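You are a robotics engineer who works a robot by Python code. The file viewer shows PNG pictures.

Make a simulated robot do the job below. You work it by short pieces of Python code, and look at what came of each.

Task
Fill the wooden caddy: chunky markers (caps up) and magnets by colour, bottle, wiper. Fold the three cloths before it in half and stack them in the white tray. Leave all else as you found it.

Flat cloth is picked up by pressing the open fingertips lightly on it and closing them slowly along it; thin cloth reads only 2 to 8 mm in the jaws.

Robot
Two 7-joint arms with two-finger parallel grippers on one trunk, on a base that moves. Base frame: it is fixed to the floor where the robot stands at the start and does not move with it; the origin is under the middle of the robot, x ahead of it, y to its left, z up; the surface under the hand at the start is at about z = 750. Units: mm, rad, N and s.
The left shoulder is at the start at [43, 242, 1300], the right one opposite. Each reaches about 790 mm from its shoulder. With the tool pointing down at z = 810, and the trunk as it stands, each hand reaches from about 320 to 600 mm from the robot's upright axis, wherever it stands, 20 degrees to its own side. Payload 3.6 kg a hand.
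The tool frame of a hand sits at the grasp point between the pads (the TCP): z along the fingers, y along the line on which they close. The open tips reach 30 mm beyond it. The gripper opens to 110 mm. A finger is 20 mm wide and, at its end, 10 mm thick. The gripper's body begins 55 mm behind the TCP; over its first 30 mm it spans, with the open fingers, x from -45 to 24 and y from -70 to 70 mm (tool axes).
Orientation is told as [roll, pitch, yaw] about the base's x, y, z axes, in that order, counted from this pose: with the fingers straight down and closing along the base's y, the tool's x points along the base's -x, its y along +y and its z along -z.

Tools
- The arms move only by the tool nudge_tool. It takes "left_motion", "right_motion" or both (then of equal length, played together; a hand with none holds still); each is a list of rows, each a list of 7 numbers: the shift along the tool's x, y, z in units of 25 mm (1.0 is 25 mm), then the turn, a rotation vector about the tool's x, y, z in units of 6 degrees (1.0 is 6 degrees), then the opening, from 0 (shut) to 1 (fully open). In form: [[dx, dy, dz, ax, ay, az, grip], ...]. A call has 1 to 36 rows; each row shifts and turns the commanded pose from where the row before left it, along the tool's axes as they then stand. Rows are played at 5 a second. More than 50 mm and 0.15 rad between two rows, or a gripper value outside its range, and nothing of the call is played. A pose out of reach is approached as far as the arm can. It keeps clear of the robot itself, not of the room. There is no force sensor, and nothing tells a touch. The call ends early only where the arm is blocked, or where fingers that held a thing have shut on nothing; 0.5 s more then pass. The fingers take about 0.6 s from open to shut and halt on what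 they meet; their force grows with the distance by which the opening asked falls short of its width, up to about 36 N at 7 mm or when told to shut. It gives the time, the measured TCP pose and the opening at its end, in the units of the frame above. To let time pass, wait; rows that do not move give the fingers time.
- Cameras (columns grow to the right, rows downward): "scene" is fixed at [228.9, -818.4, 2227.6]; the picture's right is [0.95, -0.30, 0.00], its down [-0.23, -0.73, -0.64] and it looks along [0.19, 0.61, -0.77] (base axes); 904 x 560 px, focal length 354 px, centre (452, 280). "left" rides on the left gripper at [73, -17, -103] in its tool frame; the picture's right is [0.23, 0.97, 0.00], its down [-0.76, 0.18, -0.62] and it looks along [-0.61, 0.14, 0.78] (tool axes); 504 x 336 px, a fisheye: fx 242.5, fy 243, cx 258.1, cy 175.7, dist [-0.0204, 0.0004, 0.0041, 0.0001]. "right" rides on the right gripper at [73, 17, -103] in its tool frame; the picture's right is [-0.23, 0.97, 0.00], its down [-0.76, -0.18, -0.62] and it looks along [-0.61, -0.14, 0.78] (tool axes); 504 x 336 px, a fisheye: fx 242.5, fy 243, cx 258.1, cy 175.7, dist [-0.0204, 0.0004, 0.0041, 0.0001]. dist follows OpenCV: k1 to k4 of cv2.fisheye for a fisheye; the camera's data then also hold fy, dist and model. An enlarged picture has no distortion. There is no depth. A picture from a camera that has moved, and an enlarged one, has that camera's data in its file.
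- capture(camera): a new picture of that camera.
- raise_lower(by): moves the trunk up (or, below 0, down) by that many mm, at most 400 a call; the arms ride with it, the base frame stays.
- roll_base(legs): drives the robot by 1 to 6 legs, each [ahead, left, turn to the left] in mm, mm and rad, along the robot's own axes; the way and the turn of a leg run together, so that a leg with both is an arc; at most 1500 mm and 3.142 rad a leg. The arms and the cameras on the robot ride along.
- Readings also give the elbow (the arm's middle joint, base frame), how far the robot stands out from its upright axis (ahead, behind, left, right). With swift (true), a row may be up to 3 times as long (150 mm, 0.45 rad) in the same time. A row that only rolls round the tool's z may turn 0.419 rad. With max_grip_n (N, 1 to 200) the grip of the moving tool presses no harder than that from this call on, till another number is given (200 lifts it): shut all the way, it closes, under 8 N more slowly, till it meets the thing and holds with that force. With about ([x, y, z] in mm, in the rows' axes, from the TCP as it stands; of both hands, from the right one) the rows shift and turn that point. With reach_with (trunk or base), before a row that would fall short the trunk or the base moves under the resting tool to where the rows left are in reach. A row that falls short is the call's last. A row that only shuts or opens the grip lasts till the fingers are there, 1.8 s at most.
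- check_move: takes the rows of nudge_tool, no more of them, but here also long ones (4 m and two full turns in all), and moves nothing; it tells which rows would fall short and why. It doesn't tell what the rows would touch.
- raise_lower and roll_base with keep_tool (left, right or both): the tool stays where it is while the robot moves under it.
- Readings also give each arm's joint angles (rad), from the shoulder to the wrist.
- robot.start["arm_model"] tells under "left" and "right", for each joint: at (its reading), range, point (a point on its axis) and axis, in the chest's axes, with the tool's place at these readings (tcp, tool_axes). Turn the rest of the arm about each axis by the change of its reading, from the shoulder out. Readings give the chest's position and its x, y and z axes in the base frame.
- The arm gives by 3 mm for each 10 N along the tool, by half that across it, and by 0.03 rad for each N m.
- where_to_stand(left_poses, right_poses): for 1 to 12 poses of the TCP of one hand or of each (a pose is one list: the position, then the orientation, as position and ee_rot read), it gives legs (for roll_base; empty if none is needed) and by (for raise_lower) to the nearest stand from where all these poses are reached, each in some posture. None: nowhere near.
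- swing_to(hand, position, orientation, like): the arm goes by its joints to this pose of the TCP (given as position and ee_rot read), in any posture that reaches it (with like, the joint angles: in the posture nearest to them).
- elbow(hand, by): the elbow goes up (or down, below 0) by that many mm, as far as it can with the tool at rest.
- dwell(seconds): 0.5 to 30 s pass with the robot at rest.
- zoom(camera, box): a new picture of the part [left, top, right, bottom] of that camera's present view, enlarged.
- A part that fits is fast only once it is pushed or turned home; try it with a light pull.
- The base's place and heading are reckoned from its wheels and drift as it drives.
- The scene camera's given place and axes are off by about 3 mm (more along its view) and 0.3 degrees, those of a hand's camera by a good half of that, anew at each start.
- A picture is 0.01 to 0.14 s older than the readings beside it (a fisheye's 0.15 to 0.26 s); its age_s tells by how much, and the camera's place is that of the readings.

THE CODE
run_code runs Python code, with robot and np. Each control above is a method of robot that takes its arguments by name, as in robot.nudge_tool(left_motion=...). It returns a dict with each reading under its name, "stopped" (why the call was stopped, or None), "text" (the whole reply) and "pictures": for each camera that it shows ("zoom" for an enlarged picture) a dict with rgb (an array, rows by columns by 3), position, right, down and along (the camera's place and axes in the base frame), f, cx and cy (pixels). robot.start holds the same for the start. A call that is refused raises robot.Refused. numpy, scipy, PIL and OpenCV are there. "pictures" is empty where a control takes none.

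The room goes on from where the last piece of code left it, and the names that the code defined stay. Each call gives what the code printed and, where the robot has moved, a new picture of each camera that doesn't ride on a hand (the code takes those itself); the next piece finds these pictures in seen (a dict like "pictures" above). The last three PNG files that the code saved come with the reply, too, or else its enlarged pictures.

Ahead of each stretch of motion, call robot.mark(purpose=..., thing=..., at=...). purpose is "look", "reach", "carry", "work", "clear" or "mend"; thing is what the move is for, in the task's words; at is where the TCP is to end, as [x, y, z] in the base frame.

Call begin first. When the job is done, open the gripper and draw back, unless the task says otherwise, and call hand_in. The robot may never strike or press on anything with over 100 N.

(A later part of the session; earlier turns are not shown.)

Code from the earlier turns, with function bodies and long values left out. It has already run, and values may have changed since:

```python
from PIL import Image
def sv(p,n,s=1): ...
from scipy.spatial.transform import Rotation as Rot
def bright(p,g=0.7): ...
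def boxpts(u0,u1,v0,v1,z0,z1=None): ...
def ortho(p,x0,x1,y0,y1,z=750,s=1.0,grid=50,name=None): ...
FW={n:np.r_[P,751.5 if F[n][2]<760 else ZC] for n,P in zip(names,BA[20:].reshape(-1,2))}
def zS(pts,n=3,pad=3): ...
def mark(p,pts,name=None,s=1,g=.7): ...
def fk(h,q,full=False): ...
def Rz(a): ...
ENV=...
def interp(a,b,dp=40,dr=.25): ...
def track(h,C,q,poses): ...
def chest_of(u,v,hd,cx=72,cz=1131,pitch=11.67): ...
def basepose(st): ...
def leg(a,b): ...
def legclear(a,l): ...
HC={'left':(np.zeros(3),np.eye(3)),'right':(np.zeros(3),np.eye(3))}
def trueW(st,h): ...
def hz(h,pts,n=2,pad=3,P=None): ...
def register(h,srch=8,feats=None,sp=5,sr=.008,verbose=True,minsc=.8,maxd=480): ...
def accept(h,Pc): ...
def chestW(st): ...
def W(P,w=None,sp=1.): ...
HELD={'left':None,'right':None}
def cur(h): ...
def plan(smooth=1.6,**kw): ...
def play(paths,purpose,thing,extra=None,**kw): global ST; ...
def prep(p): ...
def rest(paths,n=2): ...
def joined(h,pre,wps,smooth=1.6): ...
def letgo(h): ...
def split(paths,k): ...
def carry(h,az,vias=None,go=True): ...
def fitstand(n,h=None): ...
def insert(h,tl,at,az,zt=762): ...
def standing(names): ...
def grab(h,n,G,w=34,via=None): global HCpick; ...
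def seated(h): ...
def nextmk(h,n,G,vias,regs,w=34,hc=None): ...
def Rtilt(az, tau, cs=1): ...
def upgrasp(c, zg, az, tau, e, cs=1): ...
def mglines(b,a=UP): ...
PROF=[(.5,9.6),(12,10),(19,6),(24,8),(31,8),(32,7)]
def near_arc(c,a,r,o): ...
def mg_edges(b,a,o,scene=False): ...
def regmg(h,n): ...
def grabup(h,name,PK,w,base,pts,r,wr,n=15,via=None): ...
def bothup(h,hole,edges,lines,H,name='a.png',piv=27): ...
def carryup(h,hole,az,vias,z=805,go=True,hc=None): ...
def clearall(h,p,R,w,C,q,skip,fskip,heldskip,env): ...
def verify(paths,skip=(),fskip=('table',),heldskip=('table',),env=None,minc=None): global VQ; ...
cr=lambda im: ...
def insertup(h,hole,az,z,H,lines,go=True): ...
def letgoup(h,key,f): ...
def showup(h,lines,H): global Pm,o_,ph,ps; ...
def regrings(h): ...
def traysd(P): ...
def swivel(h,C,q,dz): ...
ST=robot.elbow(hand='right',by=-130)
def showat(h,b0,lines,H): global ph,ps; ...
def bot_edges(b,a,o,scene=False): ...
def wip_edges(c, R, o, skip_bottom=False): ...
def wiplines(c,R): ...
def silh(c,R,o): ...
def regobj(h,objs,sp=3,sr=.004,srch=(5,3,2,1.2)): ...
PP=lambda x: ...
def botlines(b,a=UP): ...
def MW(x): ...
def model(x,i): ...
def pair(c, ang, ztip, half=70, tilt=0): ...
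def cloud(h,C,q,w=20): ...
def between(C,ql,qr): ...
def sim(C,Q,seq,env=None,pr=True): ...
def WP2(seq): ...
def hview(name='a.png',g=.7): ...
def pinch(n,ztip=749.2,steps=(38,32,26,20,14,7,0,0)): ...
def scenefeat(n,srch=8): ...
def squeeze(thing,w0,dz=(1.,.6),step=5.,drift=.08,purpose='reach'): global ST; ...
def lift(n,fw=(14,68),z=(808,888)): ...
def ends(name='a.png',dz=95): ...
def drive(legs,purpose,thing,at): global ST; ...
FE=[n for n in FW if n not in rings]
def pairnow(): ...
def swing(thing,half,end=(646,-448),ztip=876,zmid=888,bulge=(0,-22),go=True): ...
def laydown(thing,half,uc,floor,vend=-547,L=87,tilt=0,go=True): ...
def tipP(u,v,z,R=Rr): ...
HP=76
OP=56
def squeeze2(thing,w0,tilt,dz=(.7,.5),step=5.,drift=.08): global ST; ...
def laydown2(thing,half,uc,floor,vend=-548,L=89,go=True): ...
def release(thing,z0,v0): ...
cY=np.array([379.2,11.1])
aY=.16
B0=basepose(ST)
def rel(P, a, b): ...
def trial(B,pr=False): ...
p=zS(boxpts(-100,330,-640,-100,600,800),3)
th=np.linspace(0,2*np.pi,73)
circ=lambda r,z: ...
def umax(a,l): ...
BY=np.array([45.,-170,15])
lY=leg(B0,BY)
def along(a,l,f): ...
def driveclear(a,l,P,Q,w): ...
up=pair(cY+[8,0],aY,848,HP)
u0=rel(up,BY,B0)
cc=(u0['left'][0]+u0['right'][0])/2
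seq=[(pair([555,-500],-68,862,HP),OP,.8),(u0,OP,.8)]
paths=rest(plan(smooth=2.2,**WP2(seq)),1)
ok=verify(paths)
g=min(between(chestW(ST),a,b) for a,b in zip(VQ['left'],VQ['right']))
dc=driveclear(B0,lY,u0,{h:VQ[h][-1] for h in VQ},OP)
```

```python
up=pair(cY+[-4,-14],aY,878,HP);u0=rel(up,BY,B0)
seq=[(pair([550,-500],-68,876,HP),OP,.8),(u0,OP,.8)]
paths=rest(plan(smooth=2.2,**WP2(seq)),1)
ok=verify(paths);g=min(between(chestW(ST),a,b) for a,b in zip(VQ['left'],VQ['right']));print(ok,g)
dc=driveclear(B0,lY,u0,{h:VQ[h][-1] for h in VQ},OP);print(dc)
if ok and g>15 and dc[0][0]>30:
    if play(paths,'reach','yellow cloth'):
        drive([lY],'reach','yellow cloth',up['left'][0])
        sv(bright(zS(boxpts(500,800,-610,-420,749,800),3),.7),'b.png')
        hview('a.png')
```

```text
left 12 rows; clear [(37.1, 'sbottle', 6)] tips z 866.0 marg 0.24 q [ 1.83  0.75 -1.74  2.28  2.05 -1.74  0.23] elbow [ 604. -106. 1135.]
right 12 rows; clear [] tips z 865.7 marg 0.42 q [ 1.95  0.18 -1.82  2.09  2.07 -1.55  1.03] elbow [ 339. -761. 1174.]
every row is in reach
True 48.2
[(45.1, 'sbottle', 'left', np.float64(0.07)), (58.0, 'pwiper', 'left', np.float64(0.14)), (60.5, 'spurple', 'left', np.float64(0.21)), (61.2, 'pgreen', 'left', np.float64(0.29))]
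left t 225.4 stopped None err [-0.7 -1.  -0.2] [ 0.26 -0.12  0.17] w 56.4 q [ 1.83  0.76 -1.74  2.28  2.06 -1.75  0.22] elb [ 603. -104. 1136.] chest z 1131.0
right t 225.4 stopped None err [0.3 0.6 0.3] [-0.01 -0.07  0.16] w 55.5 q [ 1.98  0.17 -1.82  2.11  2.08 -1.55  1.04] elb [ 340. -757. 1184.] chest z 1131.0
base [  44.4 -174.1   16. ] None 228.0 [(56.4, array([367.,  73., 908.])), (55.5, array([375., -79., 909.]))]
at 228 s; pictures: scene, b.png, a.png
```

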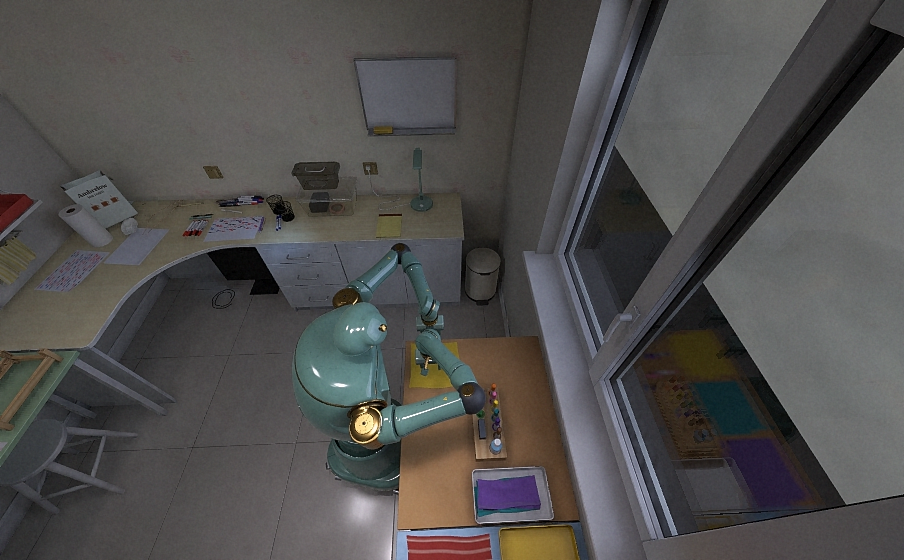

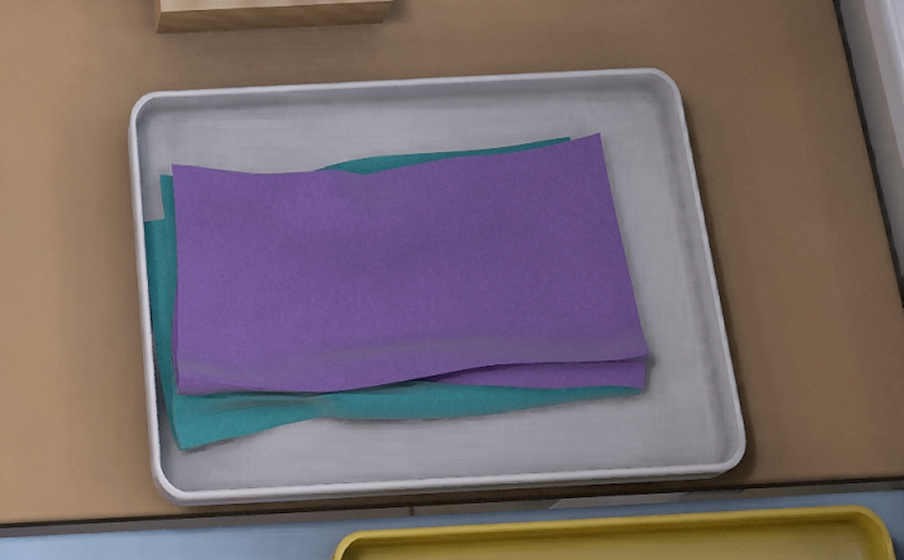

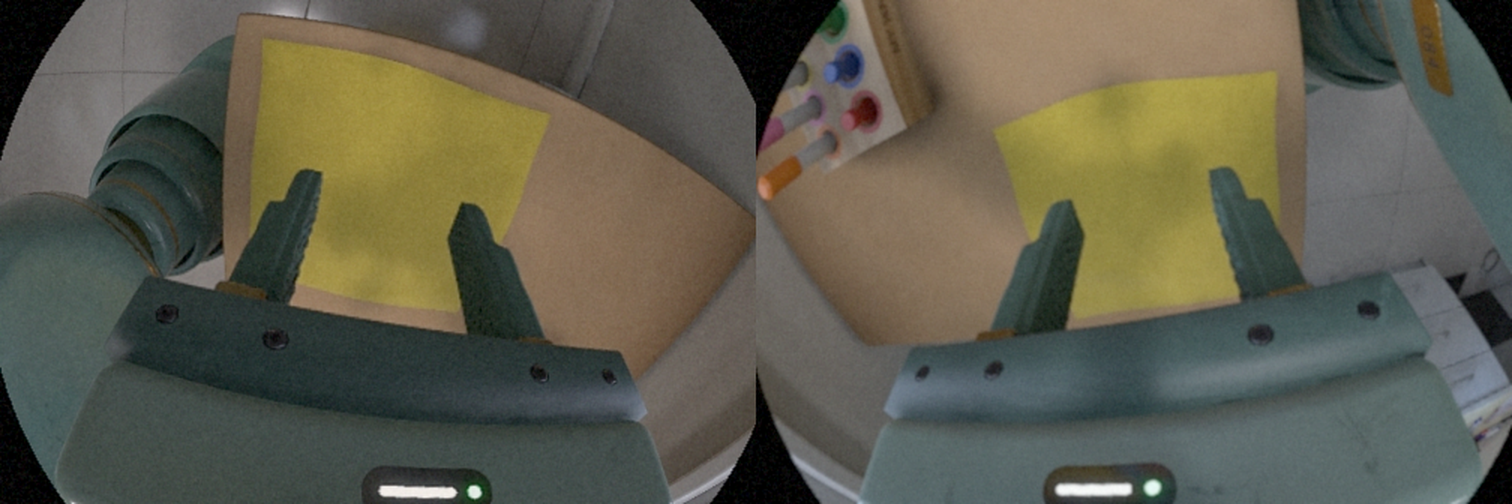

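```python
for h in('left','right'):
    Pc=register(h,feats=FE,srch=14)
    if Pc is not None: accept(h,Pc)
print({n:FW[n].round(1) for n in('y1','y2','y3','y4')})
ims=[]
for h in('left','right'):
    q=hz(h,boxpts(262,496,-105,128,749),3);ims.append(ortho(bright(q,.8),255,505,-115,135,750,3,25))
Image.fromarray(np.hstack(ims)).save('a.png')
seq=[(pair(cY,aY,812,HP),OP,.8),(pair(cY,aY,772,HP),OP,.5)]
paths=rest(plan(**WP2(seq)))
ok=verify(paths);g=min(between(chestW(ST),a,b) for a,b in zip(VQ['left'],VQ['right']));print(ok,g)
if ok and g>15:
    play(paths,'reach','yellow cloth')
    for h in('left','right'):
        Pc=register(h,feats=FE,srch=8)
        if Pc is not None: accept(h,Pc)
    hview('b.png')
```

```text
left reg [('y1', 0.99, 0.1), ('y3', 0.99, 0.1)] 
  true-told [ 1.7 -3.5  0.6] [-0.3  -0.26  0.12] sd [1.6 1.2 0.8] [0.44 0.46 0.15] true [370.6  73.9 907.8]
right reg [('y2', 0.99, 0.1), ('y4', 0.99, 0.1)] 
  true-told [-2.   1.4 -3.4] [ 1.38  0.76 -0.72] sd [1.7 1.3 0.8] [0.45 0.47 0.17] true [369.5 -77.9 910.3]
{'y1': array([487.1, 119.8, 751.5]), 'y2': array([487.3, -98.4, 751.5]), 'y3': array([267.6, 120.5, 751.5]), 'y4': array([268.7, -97.4, 751.5])}
left 8 rows; clear [] tips z 772.0 marg 0.25 q [ 1.54  0.75 -1.79  2.14  1.7  -1.62  0.09] elbow [ 245.  333. 1064.]
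right 8 rows; clear [] tips z 772.0 marg 0.41 q [ 1.7   0.12 -1.96  1.94  1.77 -1.46  1.  ] elbow [ 503. -306. 1094.]
every row is in reach
True 52.0
left t 230.4 stopped None err [ 0.2  1.6 -0.3] [-0.02 -0.03 -0.01] w 56.4 q [ 1.54  0.76 -1.8   2.14  1.7  -1.62  0.07] elb [ 242.  336. 1065.] chest z 1131.3
right t 230.4 stopped None err [-0.1  0.6 -0.1] [0.18 0.17 0.27] w 55.5 q [ 1.73  0.1  -1.97  1.93  1.8  -1.47  0.99] elb [ 503. -301. 1102.] chest z 1131.3
left reg [('y1', 0.98, 0.0), ('y3', 0.98, 0.0)] 
  true-told [ 2.5 -4.   0.7] [-0.3  -0.27  0.12] sd [1.  0.5 0.5] [0.46 0.44 0.17] true [379.9  88.2 801.8]
right reg [('y2', 0.99, 0.1), ('y4', 0.99, 0.1)] 
  true-told [-1.1  1.5 -3.7] [ 1.38  0.77 -0.86] sd [1.  0.5 0.5] [0.46 0.44 0.17] true [380.2 -64.1 801.6]
at 230 s; pictures: scene, a.png, b.png
```

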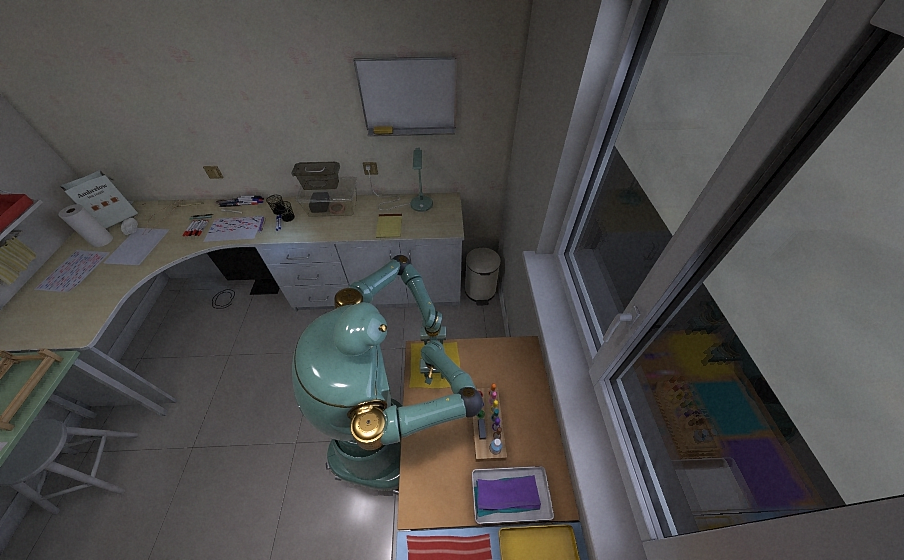

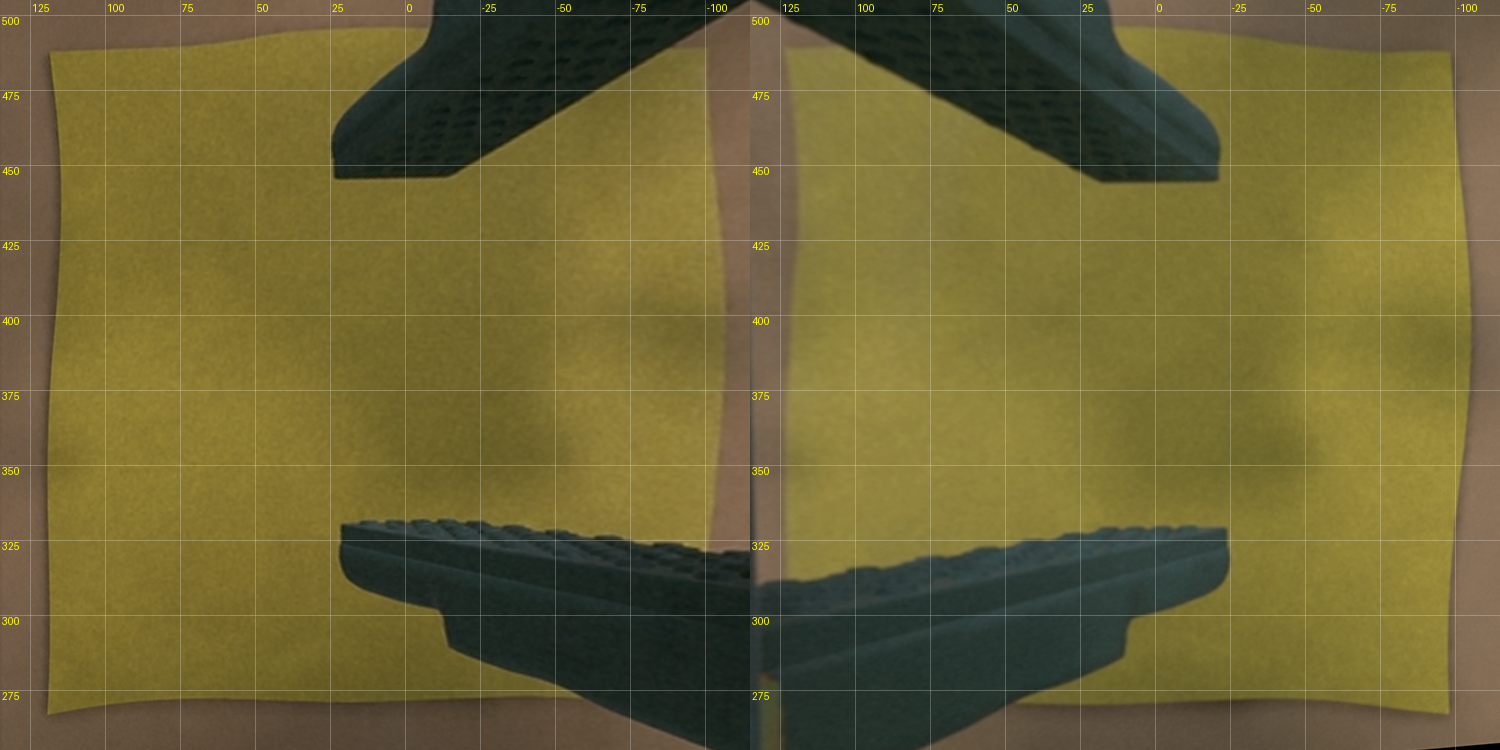

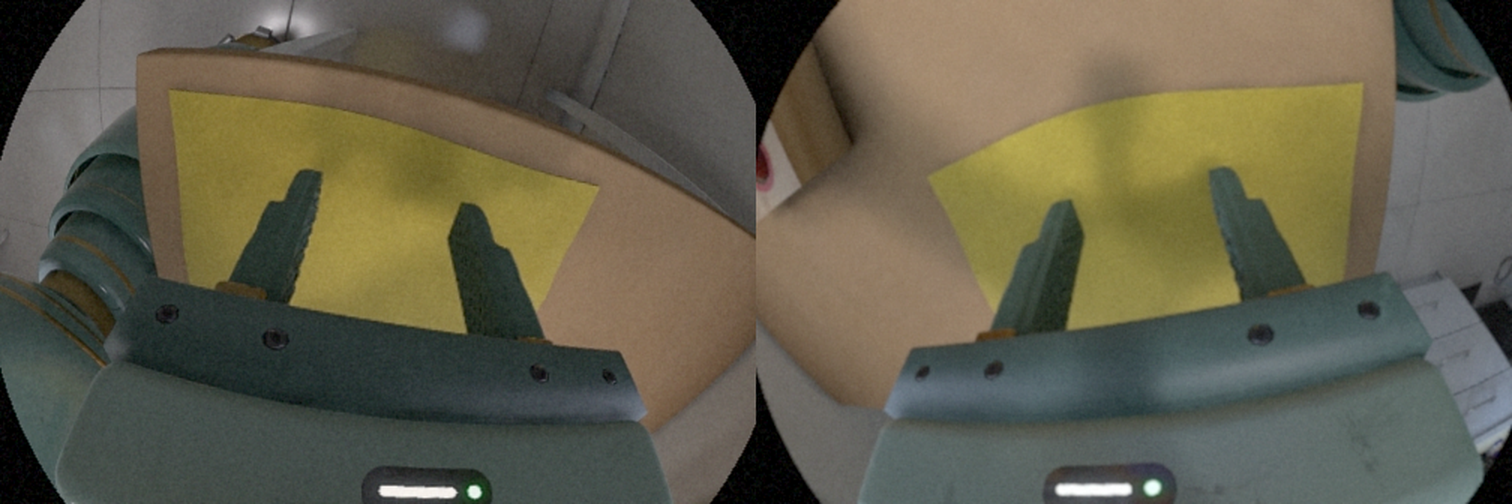

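```python
cY2=np.array([378.8,10.5])
seq=[(pair(cY2,aY,756,HP),OP,.3),(pair(cY2,aY,746.4,HP),OP,.14)]
paths=rest(plan(**WP2(seq)))
if verify(paths):
    play(paths,'reach','yellow cloth')
    for h in('left','right'):
        P=trueW(ST,h);print(h,(P[0]+30*P[1][:,2]).round(1),P[1][:,1].round(4))
```

```text
left 7 rows; clear [] tips z 746.4 marg 0.38 q [ 1.48  0.73 -1.81  2.1   1.62 -1.58  0.06] elbow [ 245.  329. 1049.]
right 7 rows; clear [] tips z 746.4 marg 0.51 q [ 1.65  0.11 -2.    1.9   1.71 -1.42  0.98] elbow [ 500. -304. 1078.]
every row is in reach
left t 231.9 stopped None err [-0.7 -0.9  3.4] [ 0.1  -0.04 -0.18] w 56.4 q [ 1.49  0.74 -1.81  2.11  1.63 -1.59  0.06] elb [ 242.  332. 1051.] chest z 1131.6
right t 231.9 stopped None err [-0.2 -0.2  3. ] [ 0.02 -0.21 -0.14] w 55.5 q [ 1.68  0.09 -2.    1.9   1.74 -1.45  0.99] elb [ 500. -299. 1087.] chest z 1131.6
left [377.9  85.6 749.8] [ 1.    -0.     0.001]
right [379.  -65.7 749.4] [-1.    -0.    -0.004]
at 232 s; pictures: scene
```

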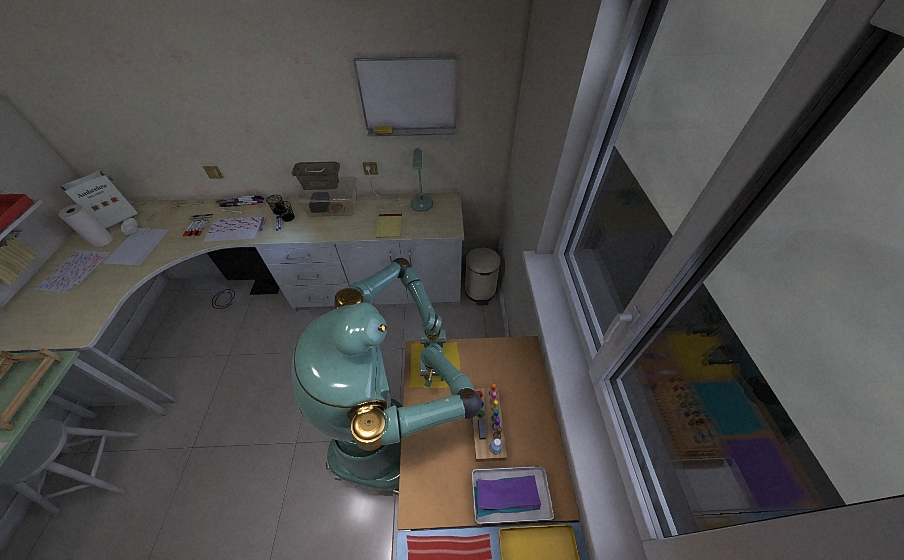

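```python
squeeze2('yellow cloth',OP,dict(left=-.04,right=.18),dz=(.9,.6))
ims=[]
for h in('left','right'):
    v0,v1=(45,135) if h=='left' else (-115,-25)
    q=hz(h,boxpts(280,480,v0,v1,749),3);ims.append(ortho(bright(q,.8),265,495,v0,v1,750,4,10))
Image.fromarray(np.hstack(ims)).save('b.png')
ims=[]
for h in('left','right'):
    v0,v1=(86,124) if h=='left' else (-106,-66)
    q=hz(h,boxpts(360,400,v0,v1,749,775),4);ims.append(mark(q,[],None,1.45,.7))
Image.fromarray(np.hstack(ims)).save('a.png')
```

```text
15 rows 8.1 s None [(6.9, array([377.7,  85.1, 779.7])), (6.3, array([377.5, -65.4, 779.4]))]
at 240 s; pictures: scene, b.png, a.png
```

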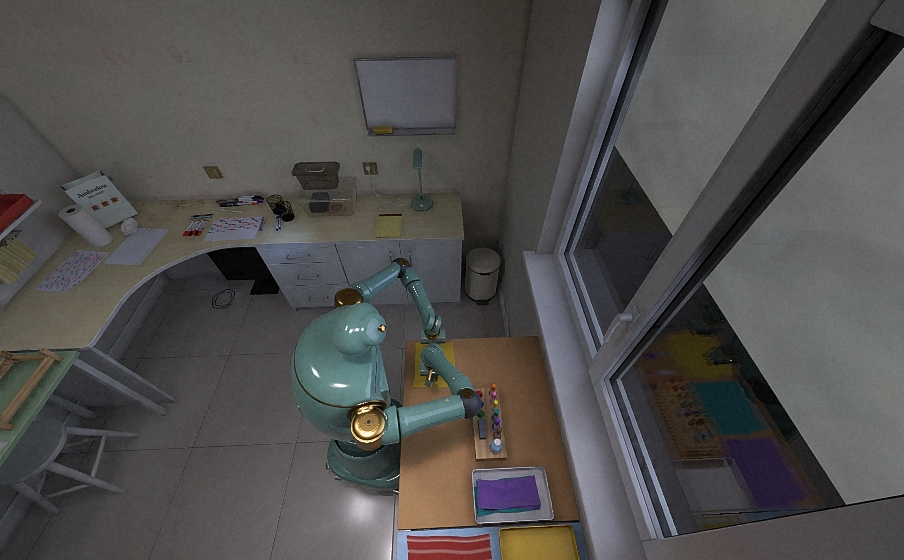

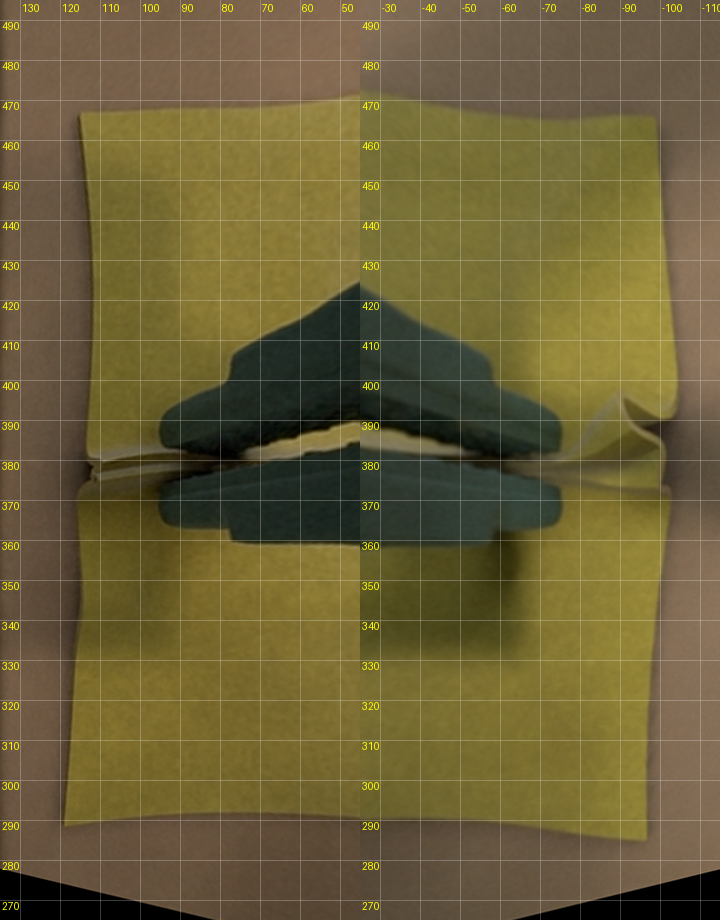

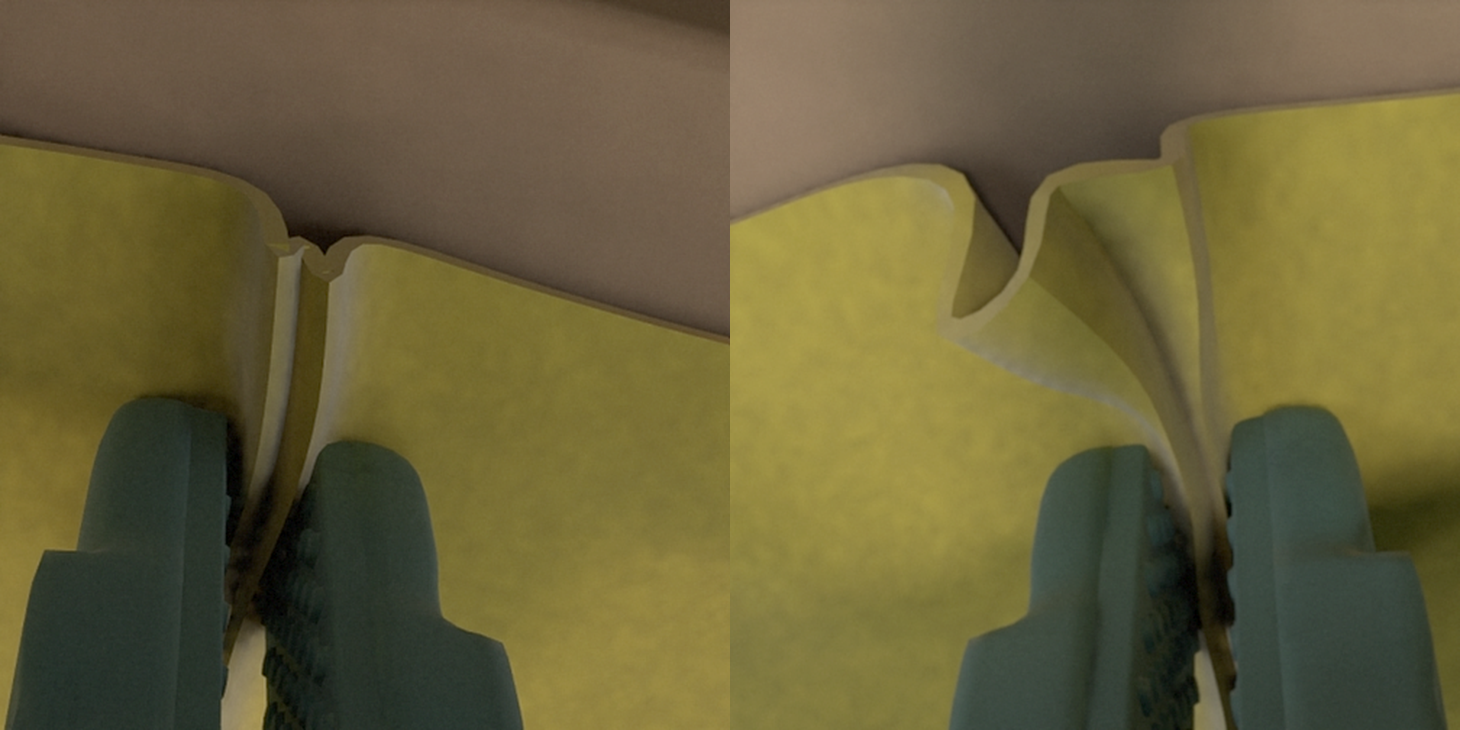

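```python
for n in('y1','y2','y3','y4'):
    FW.pop(n,None)
    if n in FE: FE.remove(n)
cu={h:cur(h) for h in('left','right')}
wp={h:[W((cu[h][0]+[0,0,14],cu[h][1]),0,.3),W((np.r_[cu[h][0][:2],850+30],cu[h][1]),0,.5),W((np.r_[cu[h][0][:2]+[0,-14],926+30],cu[h][1]),0,.6)] for h in cu}
paths=rest(plan(**wp))
ok=verify(paths)
B1=basepose(ST);SP2=np.array([102.,-337,-27]);lB=leg(B1,SP2);print(B1,lB,legclear(B1,lB),umax(B1,lB))
for h in paths: HELD[h]=dict(w=3,pts=np.array([[x,y,z] for x in np.linspace(-HP,112-HP,8) for y in(-15,0,15) for z in(40,70,100,132)],float),r=3)
print(driveclear(B1,lB,{h:(paths[h][-1][0]-[0,0,6],paths[h][-1][1]) for h in paths},{h:VQ[h][-1] for h in VQ},3))
for h in paths: HELD[h]=None
if ok:
    play(paths,'work','yellow cloth');hview('a.png');ends('b.png')
```

```text
left 12 rows; clear [] tips z 753.7 marg 0.26 q [ 1.95  0.73 -1.69  2.25  2.22 -1.79  0.21] elbow [ 252.  331. 1167.]
right 12 rows; clear [] tips z 753.4 marg 0.42 q [ 2.07  0.21 -1.77  2.09  2.22 -1.57  1.  ] elbow [ 497. -334. 1214.]
every row is in reach
[  44.544 -174.309   16.029] [74.48395432972448, -160.1916569390097, -0.7509910882864218] (np.float64(57.05718440518367), array([ 102.001, -337.002,  -27.   ])) 102.14883516710374
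[(-2.5, 'held:pwiper', 'left', np.float64(0.93)), (13.9, 'held:pgreen', 'left', np.float64(0.79)), (18.6, 'held:pblue', 'left', np.float64(0.64)), (19.0, 'held:caddy', 'left', np.float64(1.0))]
left t 242.5 stopped None err [ 1.7  0.4 -6. ] [0.   0.11 0.  ] w 3.3 q [ 1.94  0.75 -1.7   2.26  2.21 -1.79  0.21] elb [ 252.  334. 1164.] chest z 1130.4
right t 242.5 stopped None err [ 0.7  0.5 -5.3] [-0.34 -0.12 -0.23] w 3.3 q [ 2.08  0.19 -1.77  2.09  2.24 -1.6   1.01] elb [ 496. -328. 1216.] chest z 1130.4
at 243 s; pictures: scene, a.png, b.png
```

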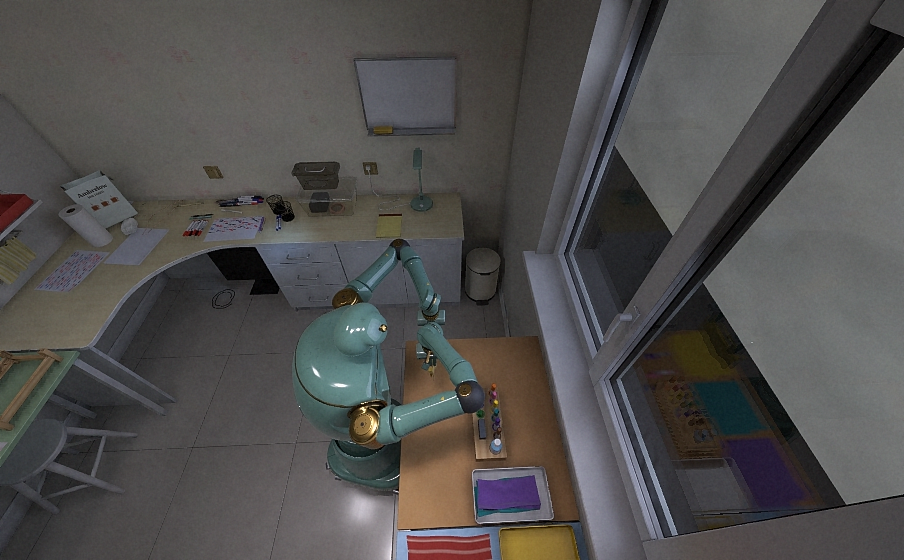

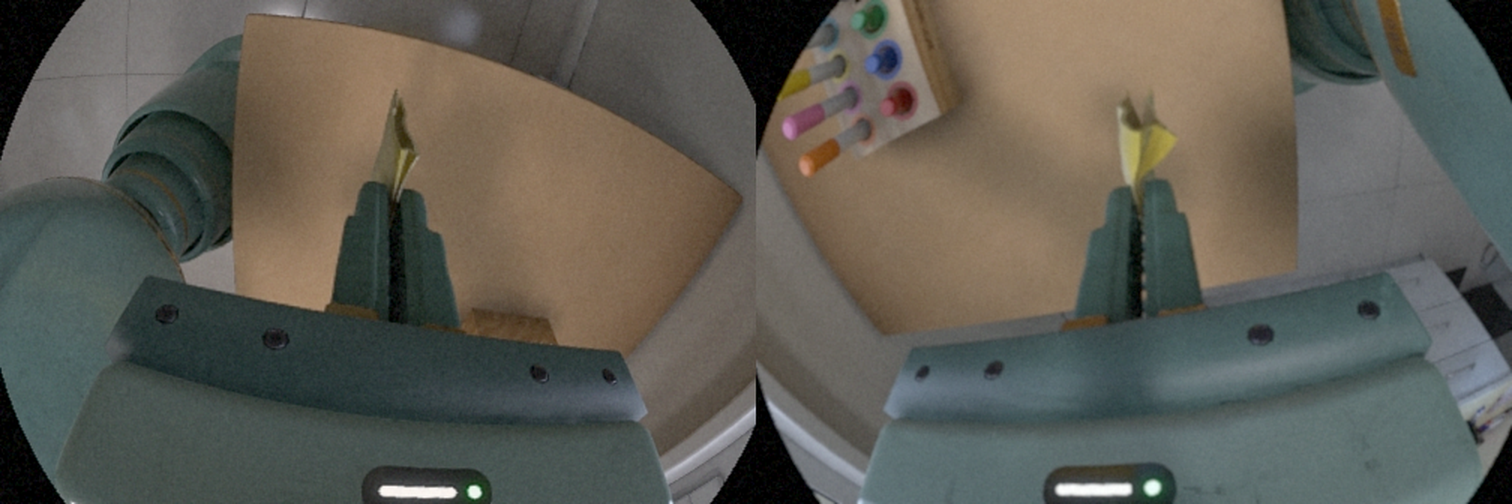

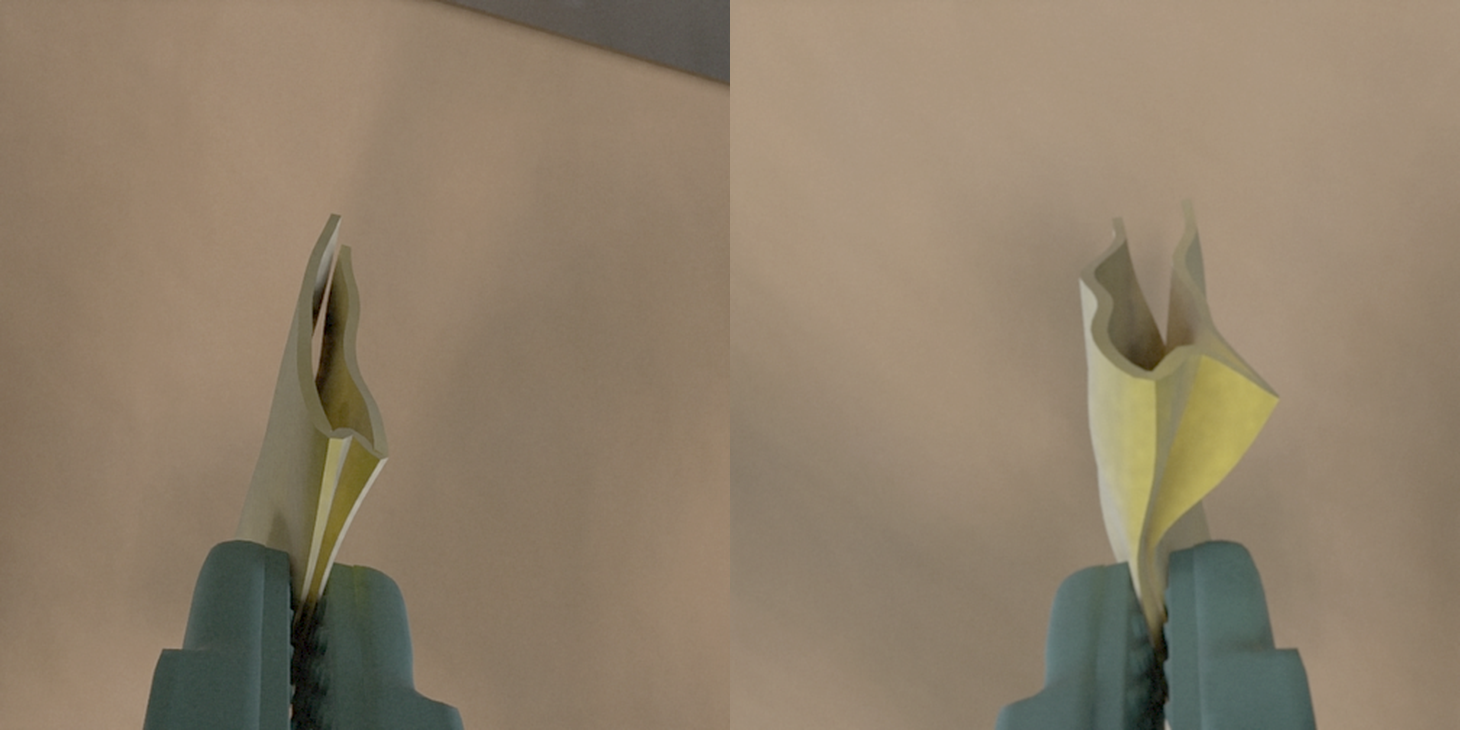

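```python
Pn={h:trueW(ST,h) for h in('left','right')};Qn={h:np.array(ST[h+'_joint angles']) for h in Pn}
print([Pn[h][0].round() for h in Pn])
for h in Pn: HELD[h]=dict(w=3,pts=np.array([[x,y,z] for x in np.linspace(-HP,112-HP,8) for y in(-12,0,12) for z in(40,70,100,128)],float),r=2)
for S_ in[(102,-337,-27),(92,-337,-27),(85,-337,-27),(92,-350,-27),(92,-350,-24),(85,-350,-27),(92,-337,-33),(100,-345,-33),(100,-330,-36),(100,-320,-38)]:
    l=leg(B1,S_);print(S_,round(legclear(B1,l)[0]),round(umax(B1,l)),driveclear(B1,l,Pn,Qn,3)[:2])
for h in Pn: HELD[h]=None
for S_ in[(92,-337,-27),(85,-337,-27),(100,-330,-36)]:
    print(S_);C=chest_of(*S_)
    sim(C,Qn,[('s1',pair([550,-480],-68,905,HP)),('s3',pair([638,-452],-90,886,HP)),('ld',pair([638,-550],-90,770,HP)),('br',pair([638,-568],-90,775,HP))])
```

```text
[array([379.,  71., 950.]), array([378., -79., 951.])]
(102, -337, -27) 57 102 [(0.6, 'held:pwiper', 'left', np.float64(0.93)), (15.2, 'held:pgreen', 'left', np.float64(0.79))]
(92, -337, -27) 64 93 [(9.0, 'held:pwiper', 'left', np.float64(0.93)), (21.3, 'held:pgreen', 'left', np.float64(0.79))]
(85, -337, -27) 69 87 [(15.1, 'held:pwiper', 'left', np.float64(0.86)), (24.1, 'held:caddy', 'left', np.float64(1.0))]
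(92, -350, -27) 58 94 [(8.5, 'held:pwiper', 'left', np.float64(0.86)), (19.0, 'held:pgreen', 'left', np.float64(0.71))]
(92, -350, -24) 53 93 [(9.2, 'held:pwiper', 'left', np.float64(0.93)), (19.1, 'held:pgreen', 'left', np.float64(0.79))]
(85, -350, -27) 63 88 [(14.5, 'held:pwiper', 'left', np.float64(0.86)), (23.6, 'held:pgreen', 'left', np.float64(0.71))]
(92, -337, -33) 74 94 [(7.8, 'held:pwiper', 'left', np.float64(0.79)), (18.3, 'held:pgreen', 'left', np.float64(0.71))]
(100, -345, -33) 65 101 [(1.4, 'held:pwiper', 'left', np.float64(0.79)), (17.1, 'held:pgreen', 'left', np.float64(0.71))]
(100, -330, -36) 71 101 [(1.9, 'held:pwiper', 'left', np.float64(0.79)), (15.3, 'held:pgreen', 'left', np.float64(0.64))]
(100, -320, -38) 67 101 [(2.6, 'held:pwiper', 'left', np.float64(0.79)), (13.2, 'held:pgreen', 'left', np.float64(0.64))]
(92, -337, -27)
s1 | l m0.34 [ 1.8  0.6 -1.6  1.7  2.2 -1.9 -0.6] (57.1, 'sbottle') ez1126 | r m0.50 [ 2.   0.1 -1.8  1.8  2.2 -1.5  1.2] (125.1, 'tray') ez1200 | gap 52.0
s3 | l m0.70 [ 1.7  0.5 -1.4  1.3  2.1 -2.  -1.3] (34.5, 'sill') ez1097 | r m0.22 [ 2.  -0.2 -1.9  1.3  2.3 -1.5  1.4] (60.4, 'sbottle') ez1176 | gap 52.0
ld | l m0.39 [ 1.5 -0.  -1.4  0.5  1.8 -1.7 -1.6] (27.0, 'tray') ez1046 | r m0.25 [ 1.7  0.  -2.   1.3  2.  -1.4  1.2] (27.0, 'tray') ez1102 | gap 39.1
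br left FAIL
(85, -337, -27)
s1 | l m0.34 [ 1.8  0.6 -1.6  1.7  2.2 -1.9 -0.6] (57.1, 'sbottle') ez1125 | r m0.51 [ 2.   0.1 -1.8  1.7  2.2 -1.5  1.1] (125.1, 'tray') ez1198 | gap 52.0
s3 | l m0.70 [ 1.7  0.5 -1.4  1.2  2.1 -2.  -1.3] (34.5, 'sill') ez1097 | r m0.21 [ 2.  -0.2 -1.9  1.2  2.3 -1.6  1.3] (60.4, 'sbottle') ez1172 | gap 51.9
ld | l m0.33 [ 1.5 -0.1 -1.4  0.4  1.8 -1.7 -1.7] (27.0, 'tray') ez1050 | r m0.24 [ 1.7 -0.  -2.   1.2  2.1 -1.4  1.1] (27.0, 'tray') ez1098 | gap 31.7
br left FAIL
(100, -330, -36)
s1 | l m0.32 [ 1.8  0.8 -1.6  1.9  2.2 -1.9 -0.5] (57.1, 'sbottle') ez1131 | r m0.37 [ 2.  -0.  -1.8  1.6  2.3 -1.6  1.1] (125.1, 'tray') ez1191 | gap 52.0
s3 | l m0.70 [ 1.7  0.8 -1.5  1.5  2.1 -1.9 -1.1] (34.5, 'sill') ez1104 | r m0.03 [ 1.9 -0.4 -1.8  1.1  2.3 -1.7  1.3] (60.4, 'sbottle') ez1154 | gap 52.1
ld | l m0.77 [ 1.5  0.4 -1.5  1.   1.9 -1.7 -1.4] (27.0, 'tray') ez1042 | r m0.07 [ 1.6 -0.2 -1.8  1.1  2.  -1.6  1.1] (27.0, 'tray') ez1066 | gap 52.0
br | l m0.70 [ 1.5  0.3 -1.5  0.9  1.9 -1.7 -1.4] (9.0, 'tray') ez1045 | r m0.27 [ 1.6 -0.1 -1.8  1.1  2.  -1.6  1.1] (9.0, 'tray') ez1068 | gap 52.0
at 243 s; pictures: none, as the robot has not moved
```

```python
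def m_tray(S_):
    C=chest_of(*S_);Q=dict(Qn);prev={h:(C[1]@fk(h,Q[h])[0]+C[0],C[1]@fk(h,Q[h])[1]) for h in Q};mm={h:9 for h in Q};gap=99
    for P in(pair([550,-480],-68,905,HP),pair([638,-452],-90,886,HP),pair([638,-550],-90,770,HP),pair([638,-568],-90,775,HP)):
        for h in Q:
            t=track(h,C,Q[h],interp(prev[h],P[h],30,.2))
            if t is None: return None
            Q[h]=t['Q'][-1];mm[h]=round(min(mm[h],t['m']),2)
        prev=P;gap=min(gap,between(C,Q['left'],Q['right']))
    return mm,gap,Q['left'][3].round(2)
for S_ in[(82,-345,-31),(82,-355,-31),(82,-355,-33),(82,-365,-30),(78,-360,-32),(86,-355,-30)]:
    l=leg(B1,S_)
    for h in Pn: HELD[h]=dict(w=3,pts=np.array([[x,y,z] for x in np.linspace(-HP,112-HP,8) for y in(-12,0,12) for z in(40,70,100,128)],float),r=2)
    d=driveclear(B1,l,Pn,Qn,3)[0]
    for h in Pn: HELD[h]=None
    print(S_,round(legclear(B1,l)[0]),d[:2],m_tray(S_))
```

```text
(82, -345, -31) 73 (15.9, 'held:pwiper') ({'left': np.float64(0.34), 'right': np.float64(0.07)}, 41.9, np.float64(0.6))
(82, -355, -31) 68 (15.2, 'held:pwiper') ({'left': np.float64(0.34), 'right': np.float64(0.05)}, 44.3, np.float64(0.69))
(82, -355, -33) 71 (14.3, 'held:pwiper') None
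(82, -365, -30) 62 (15.0, 'held:pwiper') ({'left': np.float64(0.33), 'right': np.float64(0.05)}, 44.3, np.float64(0.72))
(78, -360, -32) 70 (17.5, 'held:pwiper') None
(86, -355, -30) 64 (12.5, 'held:pwiper') ({'left': np.float64(0.34), 'right': np.float64(0.08)}, 44.0, np.float64(0.67))
at 243 s; pictures: none, as the robot has not moved
```

```python
M1=np.array([70.,-325,-26]);SP2=np.array([102.,-341,-27])
l1,l2=leg(B1,M1),leg(M1,SP2)
for h in Pn: HELD[h]=dict(w=3,pts=np.array([[x,y,z] for x in np.linspace(-HP,112-HP,8) for y in(-12,0,12) for z in(40,70,100,128)],float),r=2)
d1=driveclear(B1,l1,Pn,Qn,3);d2=driveclear(M1,l2,rel(Pn,B1,M1),Qn,3)
for h in Pn: HELD[h]=None
print(np.round(l1,2),np.round(l2,2),legclear(B1,l1)[0],legclear(M1,l2)[0],d1[:2],d2[:2],m_tray(SP2))
if min(d1[0][0],d2[0][0])>12:
    drive([l1,l2],'carry','yellow cloth',rel(Pn,B1,SP2)['left'][0])
    for h in('left','right'):
        Pc=register(h,feats=FE,srch=14)
        if Pc is not None: globals()['Pc_'+h]=Pc
    hview('a.png')
```

```text
[  39.33 -151.28   -0.73] [35.78 -0.04 -0.02] 81.54990302243868 70.05525084442374 [(26.2, 'held:caddy', 'left', np.float64(0.86)), (28.9, 'held:pwiper', 'left', np.float64(0.86))] [(24.0, 'held:caddy', 'left', np.float64(1.0)), (27.6, 'held:pwiper', 'left', np.float64(1.0))] ({'left': np.float64(0.35), 'right': np.float64(0.23)}, 40.2, np.float64(0.49))
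base [ 102.2 -341.7  -27.6] None 245.9 [(3.6, array([ 516., -395.,  951.])), (3.3, array([ 406., -504.,  951.]))]
left reg [('k1', 0.86, 0.1), ('k2', 0.97, 0.1)] 
  true-told [-4.2 -4.5 -2.2] [-0.3   0.09  0.29] sd [2.  1.6 2.3] [0.44 0.53 0.24] true [ 509.  -395.   947.7]
no features ['k3']
at 246 s; pictures: scene, a.png
```

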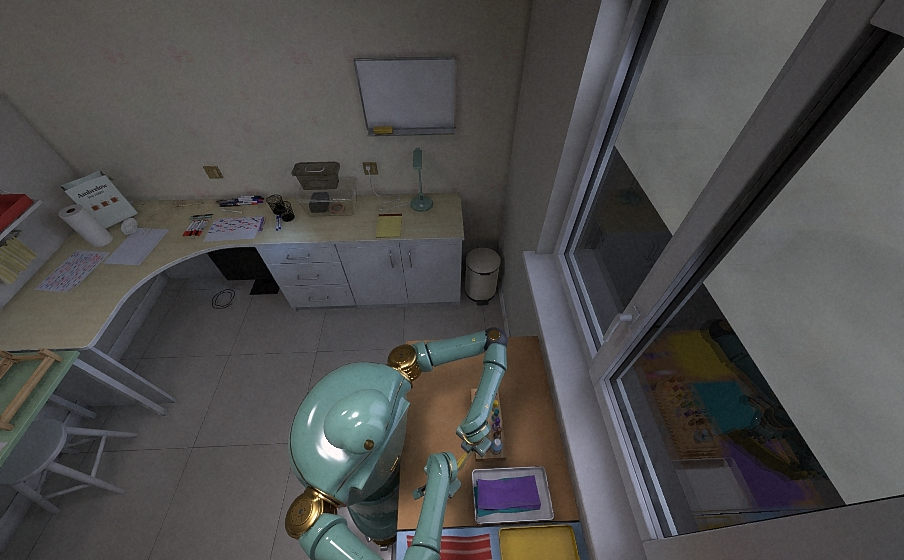

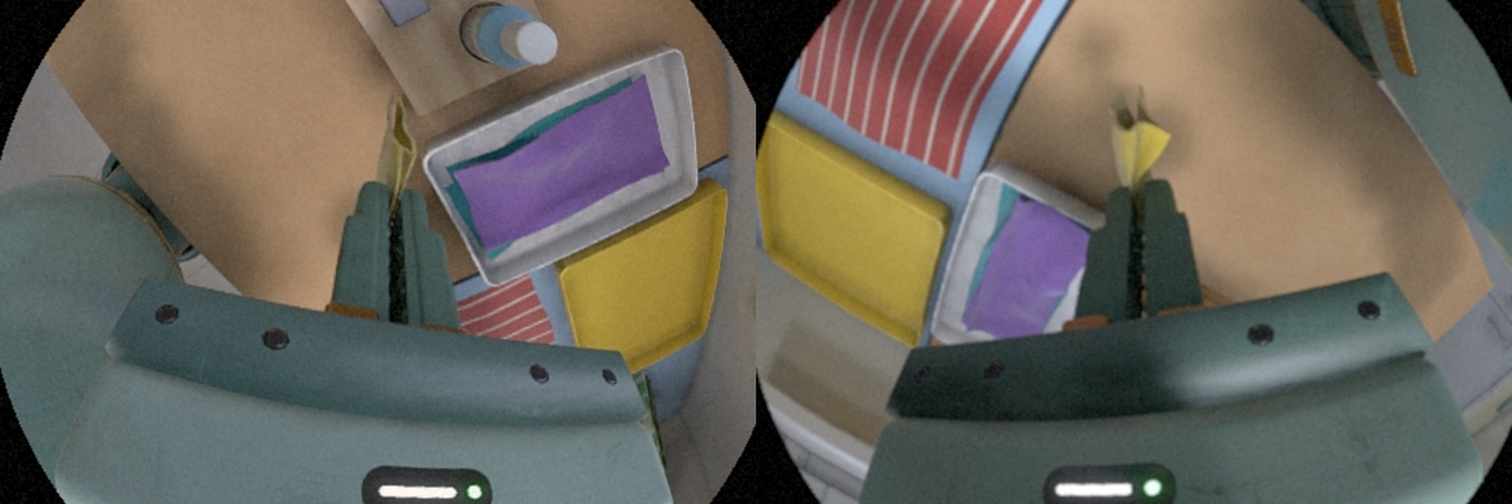

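```python
HC['left']=(np.array([-3.2,-4.2,.6]),HC['left'][1]);HC['right']=(np.array([1.4,.3,-5.]),Rot.from_rotvec(np.radians([1.4,.6,-.4])).as_matrix())
print(pairnow())
ok=swing('yellow cloth',75.,end=(637,-453),ztip=886,zmid=908,bulge=(-4,-38))
if ok:
    for h in('left','right'):
        globals()['Pc_'+h]=register(h,feats=FE,srch=10)
    hview('a.png');ends('b.png')
```

```text
(array([ 459.156, -449.783,  950.05 ]), np.float64(-42.71332032582816), np.float64(74.98444289124164))
left 17 rows; clear [(17.5, 'held:tray', 13), (20.9, 'held:caddy', 2), (23.7, 'held:sbottle', 2), (35.5, 'sill', 13)] tips z 886.0 marg 0.28 q [ 1.65  0.53 -1.44  1.36  2.1  -1.98 -1.2 ] elbow [ 606. -184. 1096.]
right 17 rows; clear [(15.0, 'held:tray', 13)] tips z 886.0 marg 0.21 q [ 1.94 -0.18 -1.85  1.3   2.29 -1.58  1.41] elbow [ 374. -664. 1169.]
every row is in reach
gap 45.6
left t 251.1 stopped None err [ 0.7 -0.6 -0.6] [0.21 0.07 0.07] w 3.3 q [ 1.66  0.54 -1.44  1.35  2.11 -1.99 -1.21] elb [ 607. -183. 1096.] chest z 1130.5
right t 251.1 stopped None err [ 0.8 -0.4 -0.8] [-0.2  -0.09  0.26] w 3.3 q [ 2.01 -0.2  -1.91  1.31  2.32 -1.53  1.39] elb [ 373. -657. 1186.] chest z 1130.5
left reg [('k2', 0.95, 0.0)] 
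  true-told [-4.8 -5.4  0.7] [-0.33 -0.24  0.11] sd [1.1 1.2 5. ] [0.45 0.45 0.46] true [ 711.1 -454.9  915.5]
right reg [('c4', 0.85, 2.8), ('s2', 0.9, 0.9), ('s3', 0.83, 0.8), ('k1', 0.95, 0.7)] 
  true-told [ 2.1  0.3 -5.4] [ 1.62  0.5  -0.25] sd [1.1 1.2 1.3] [0.5  0.45 0.24] true [ 563.6 -453.4  914.8]
at 251 s; pictures: scene, a.png, b.png
```

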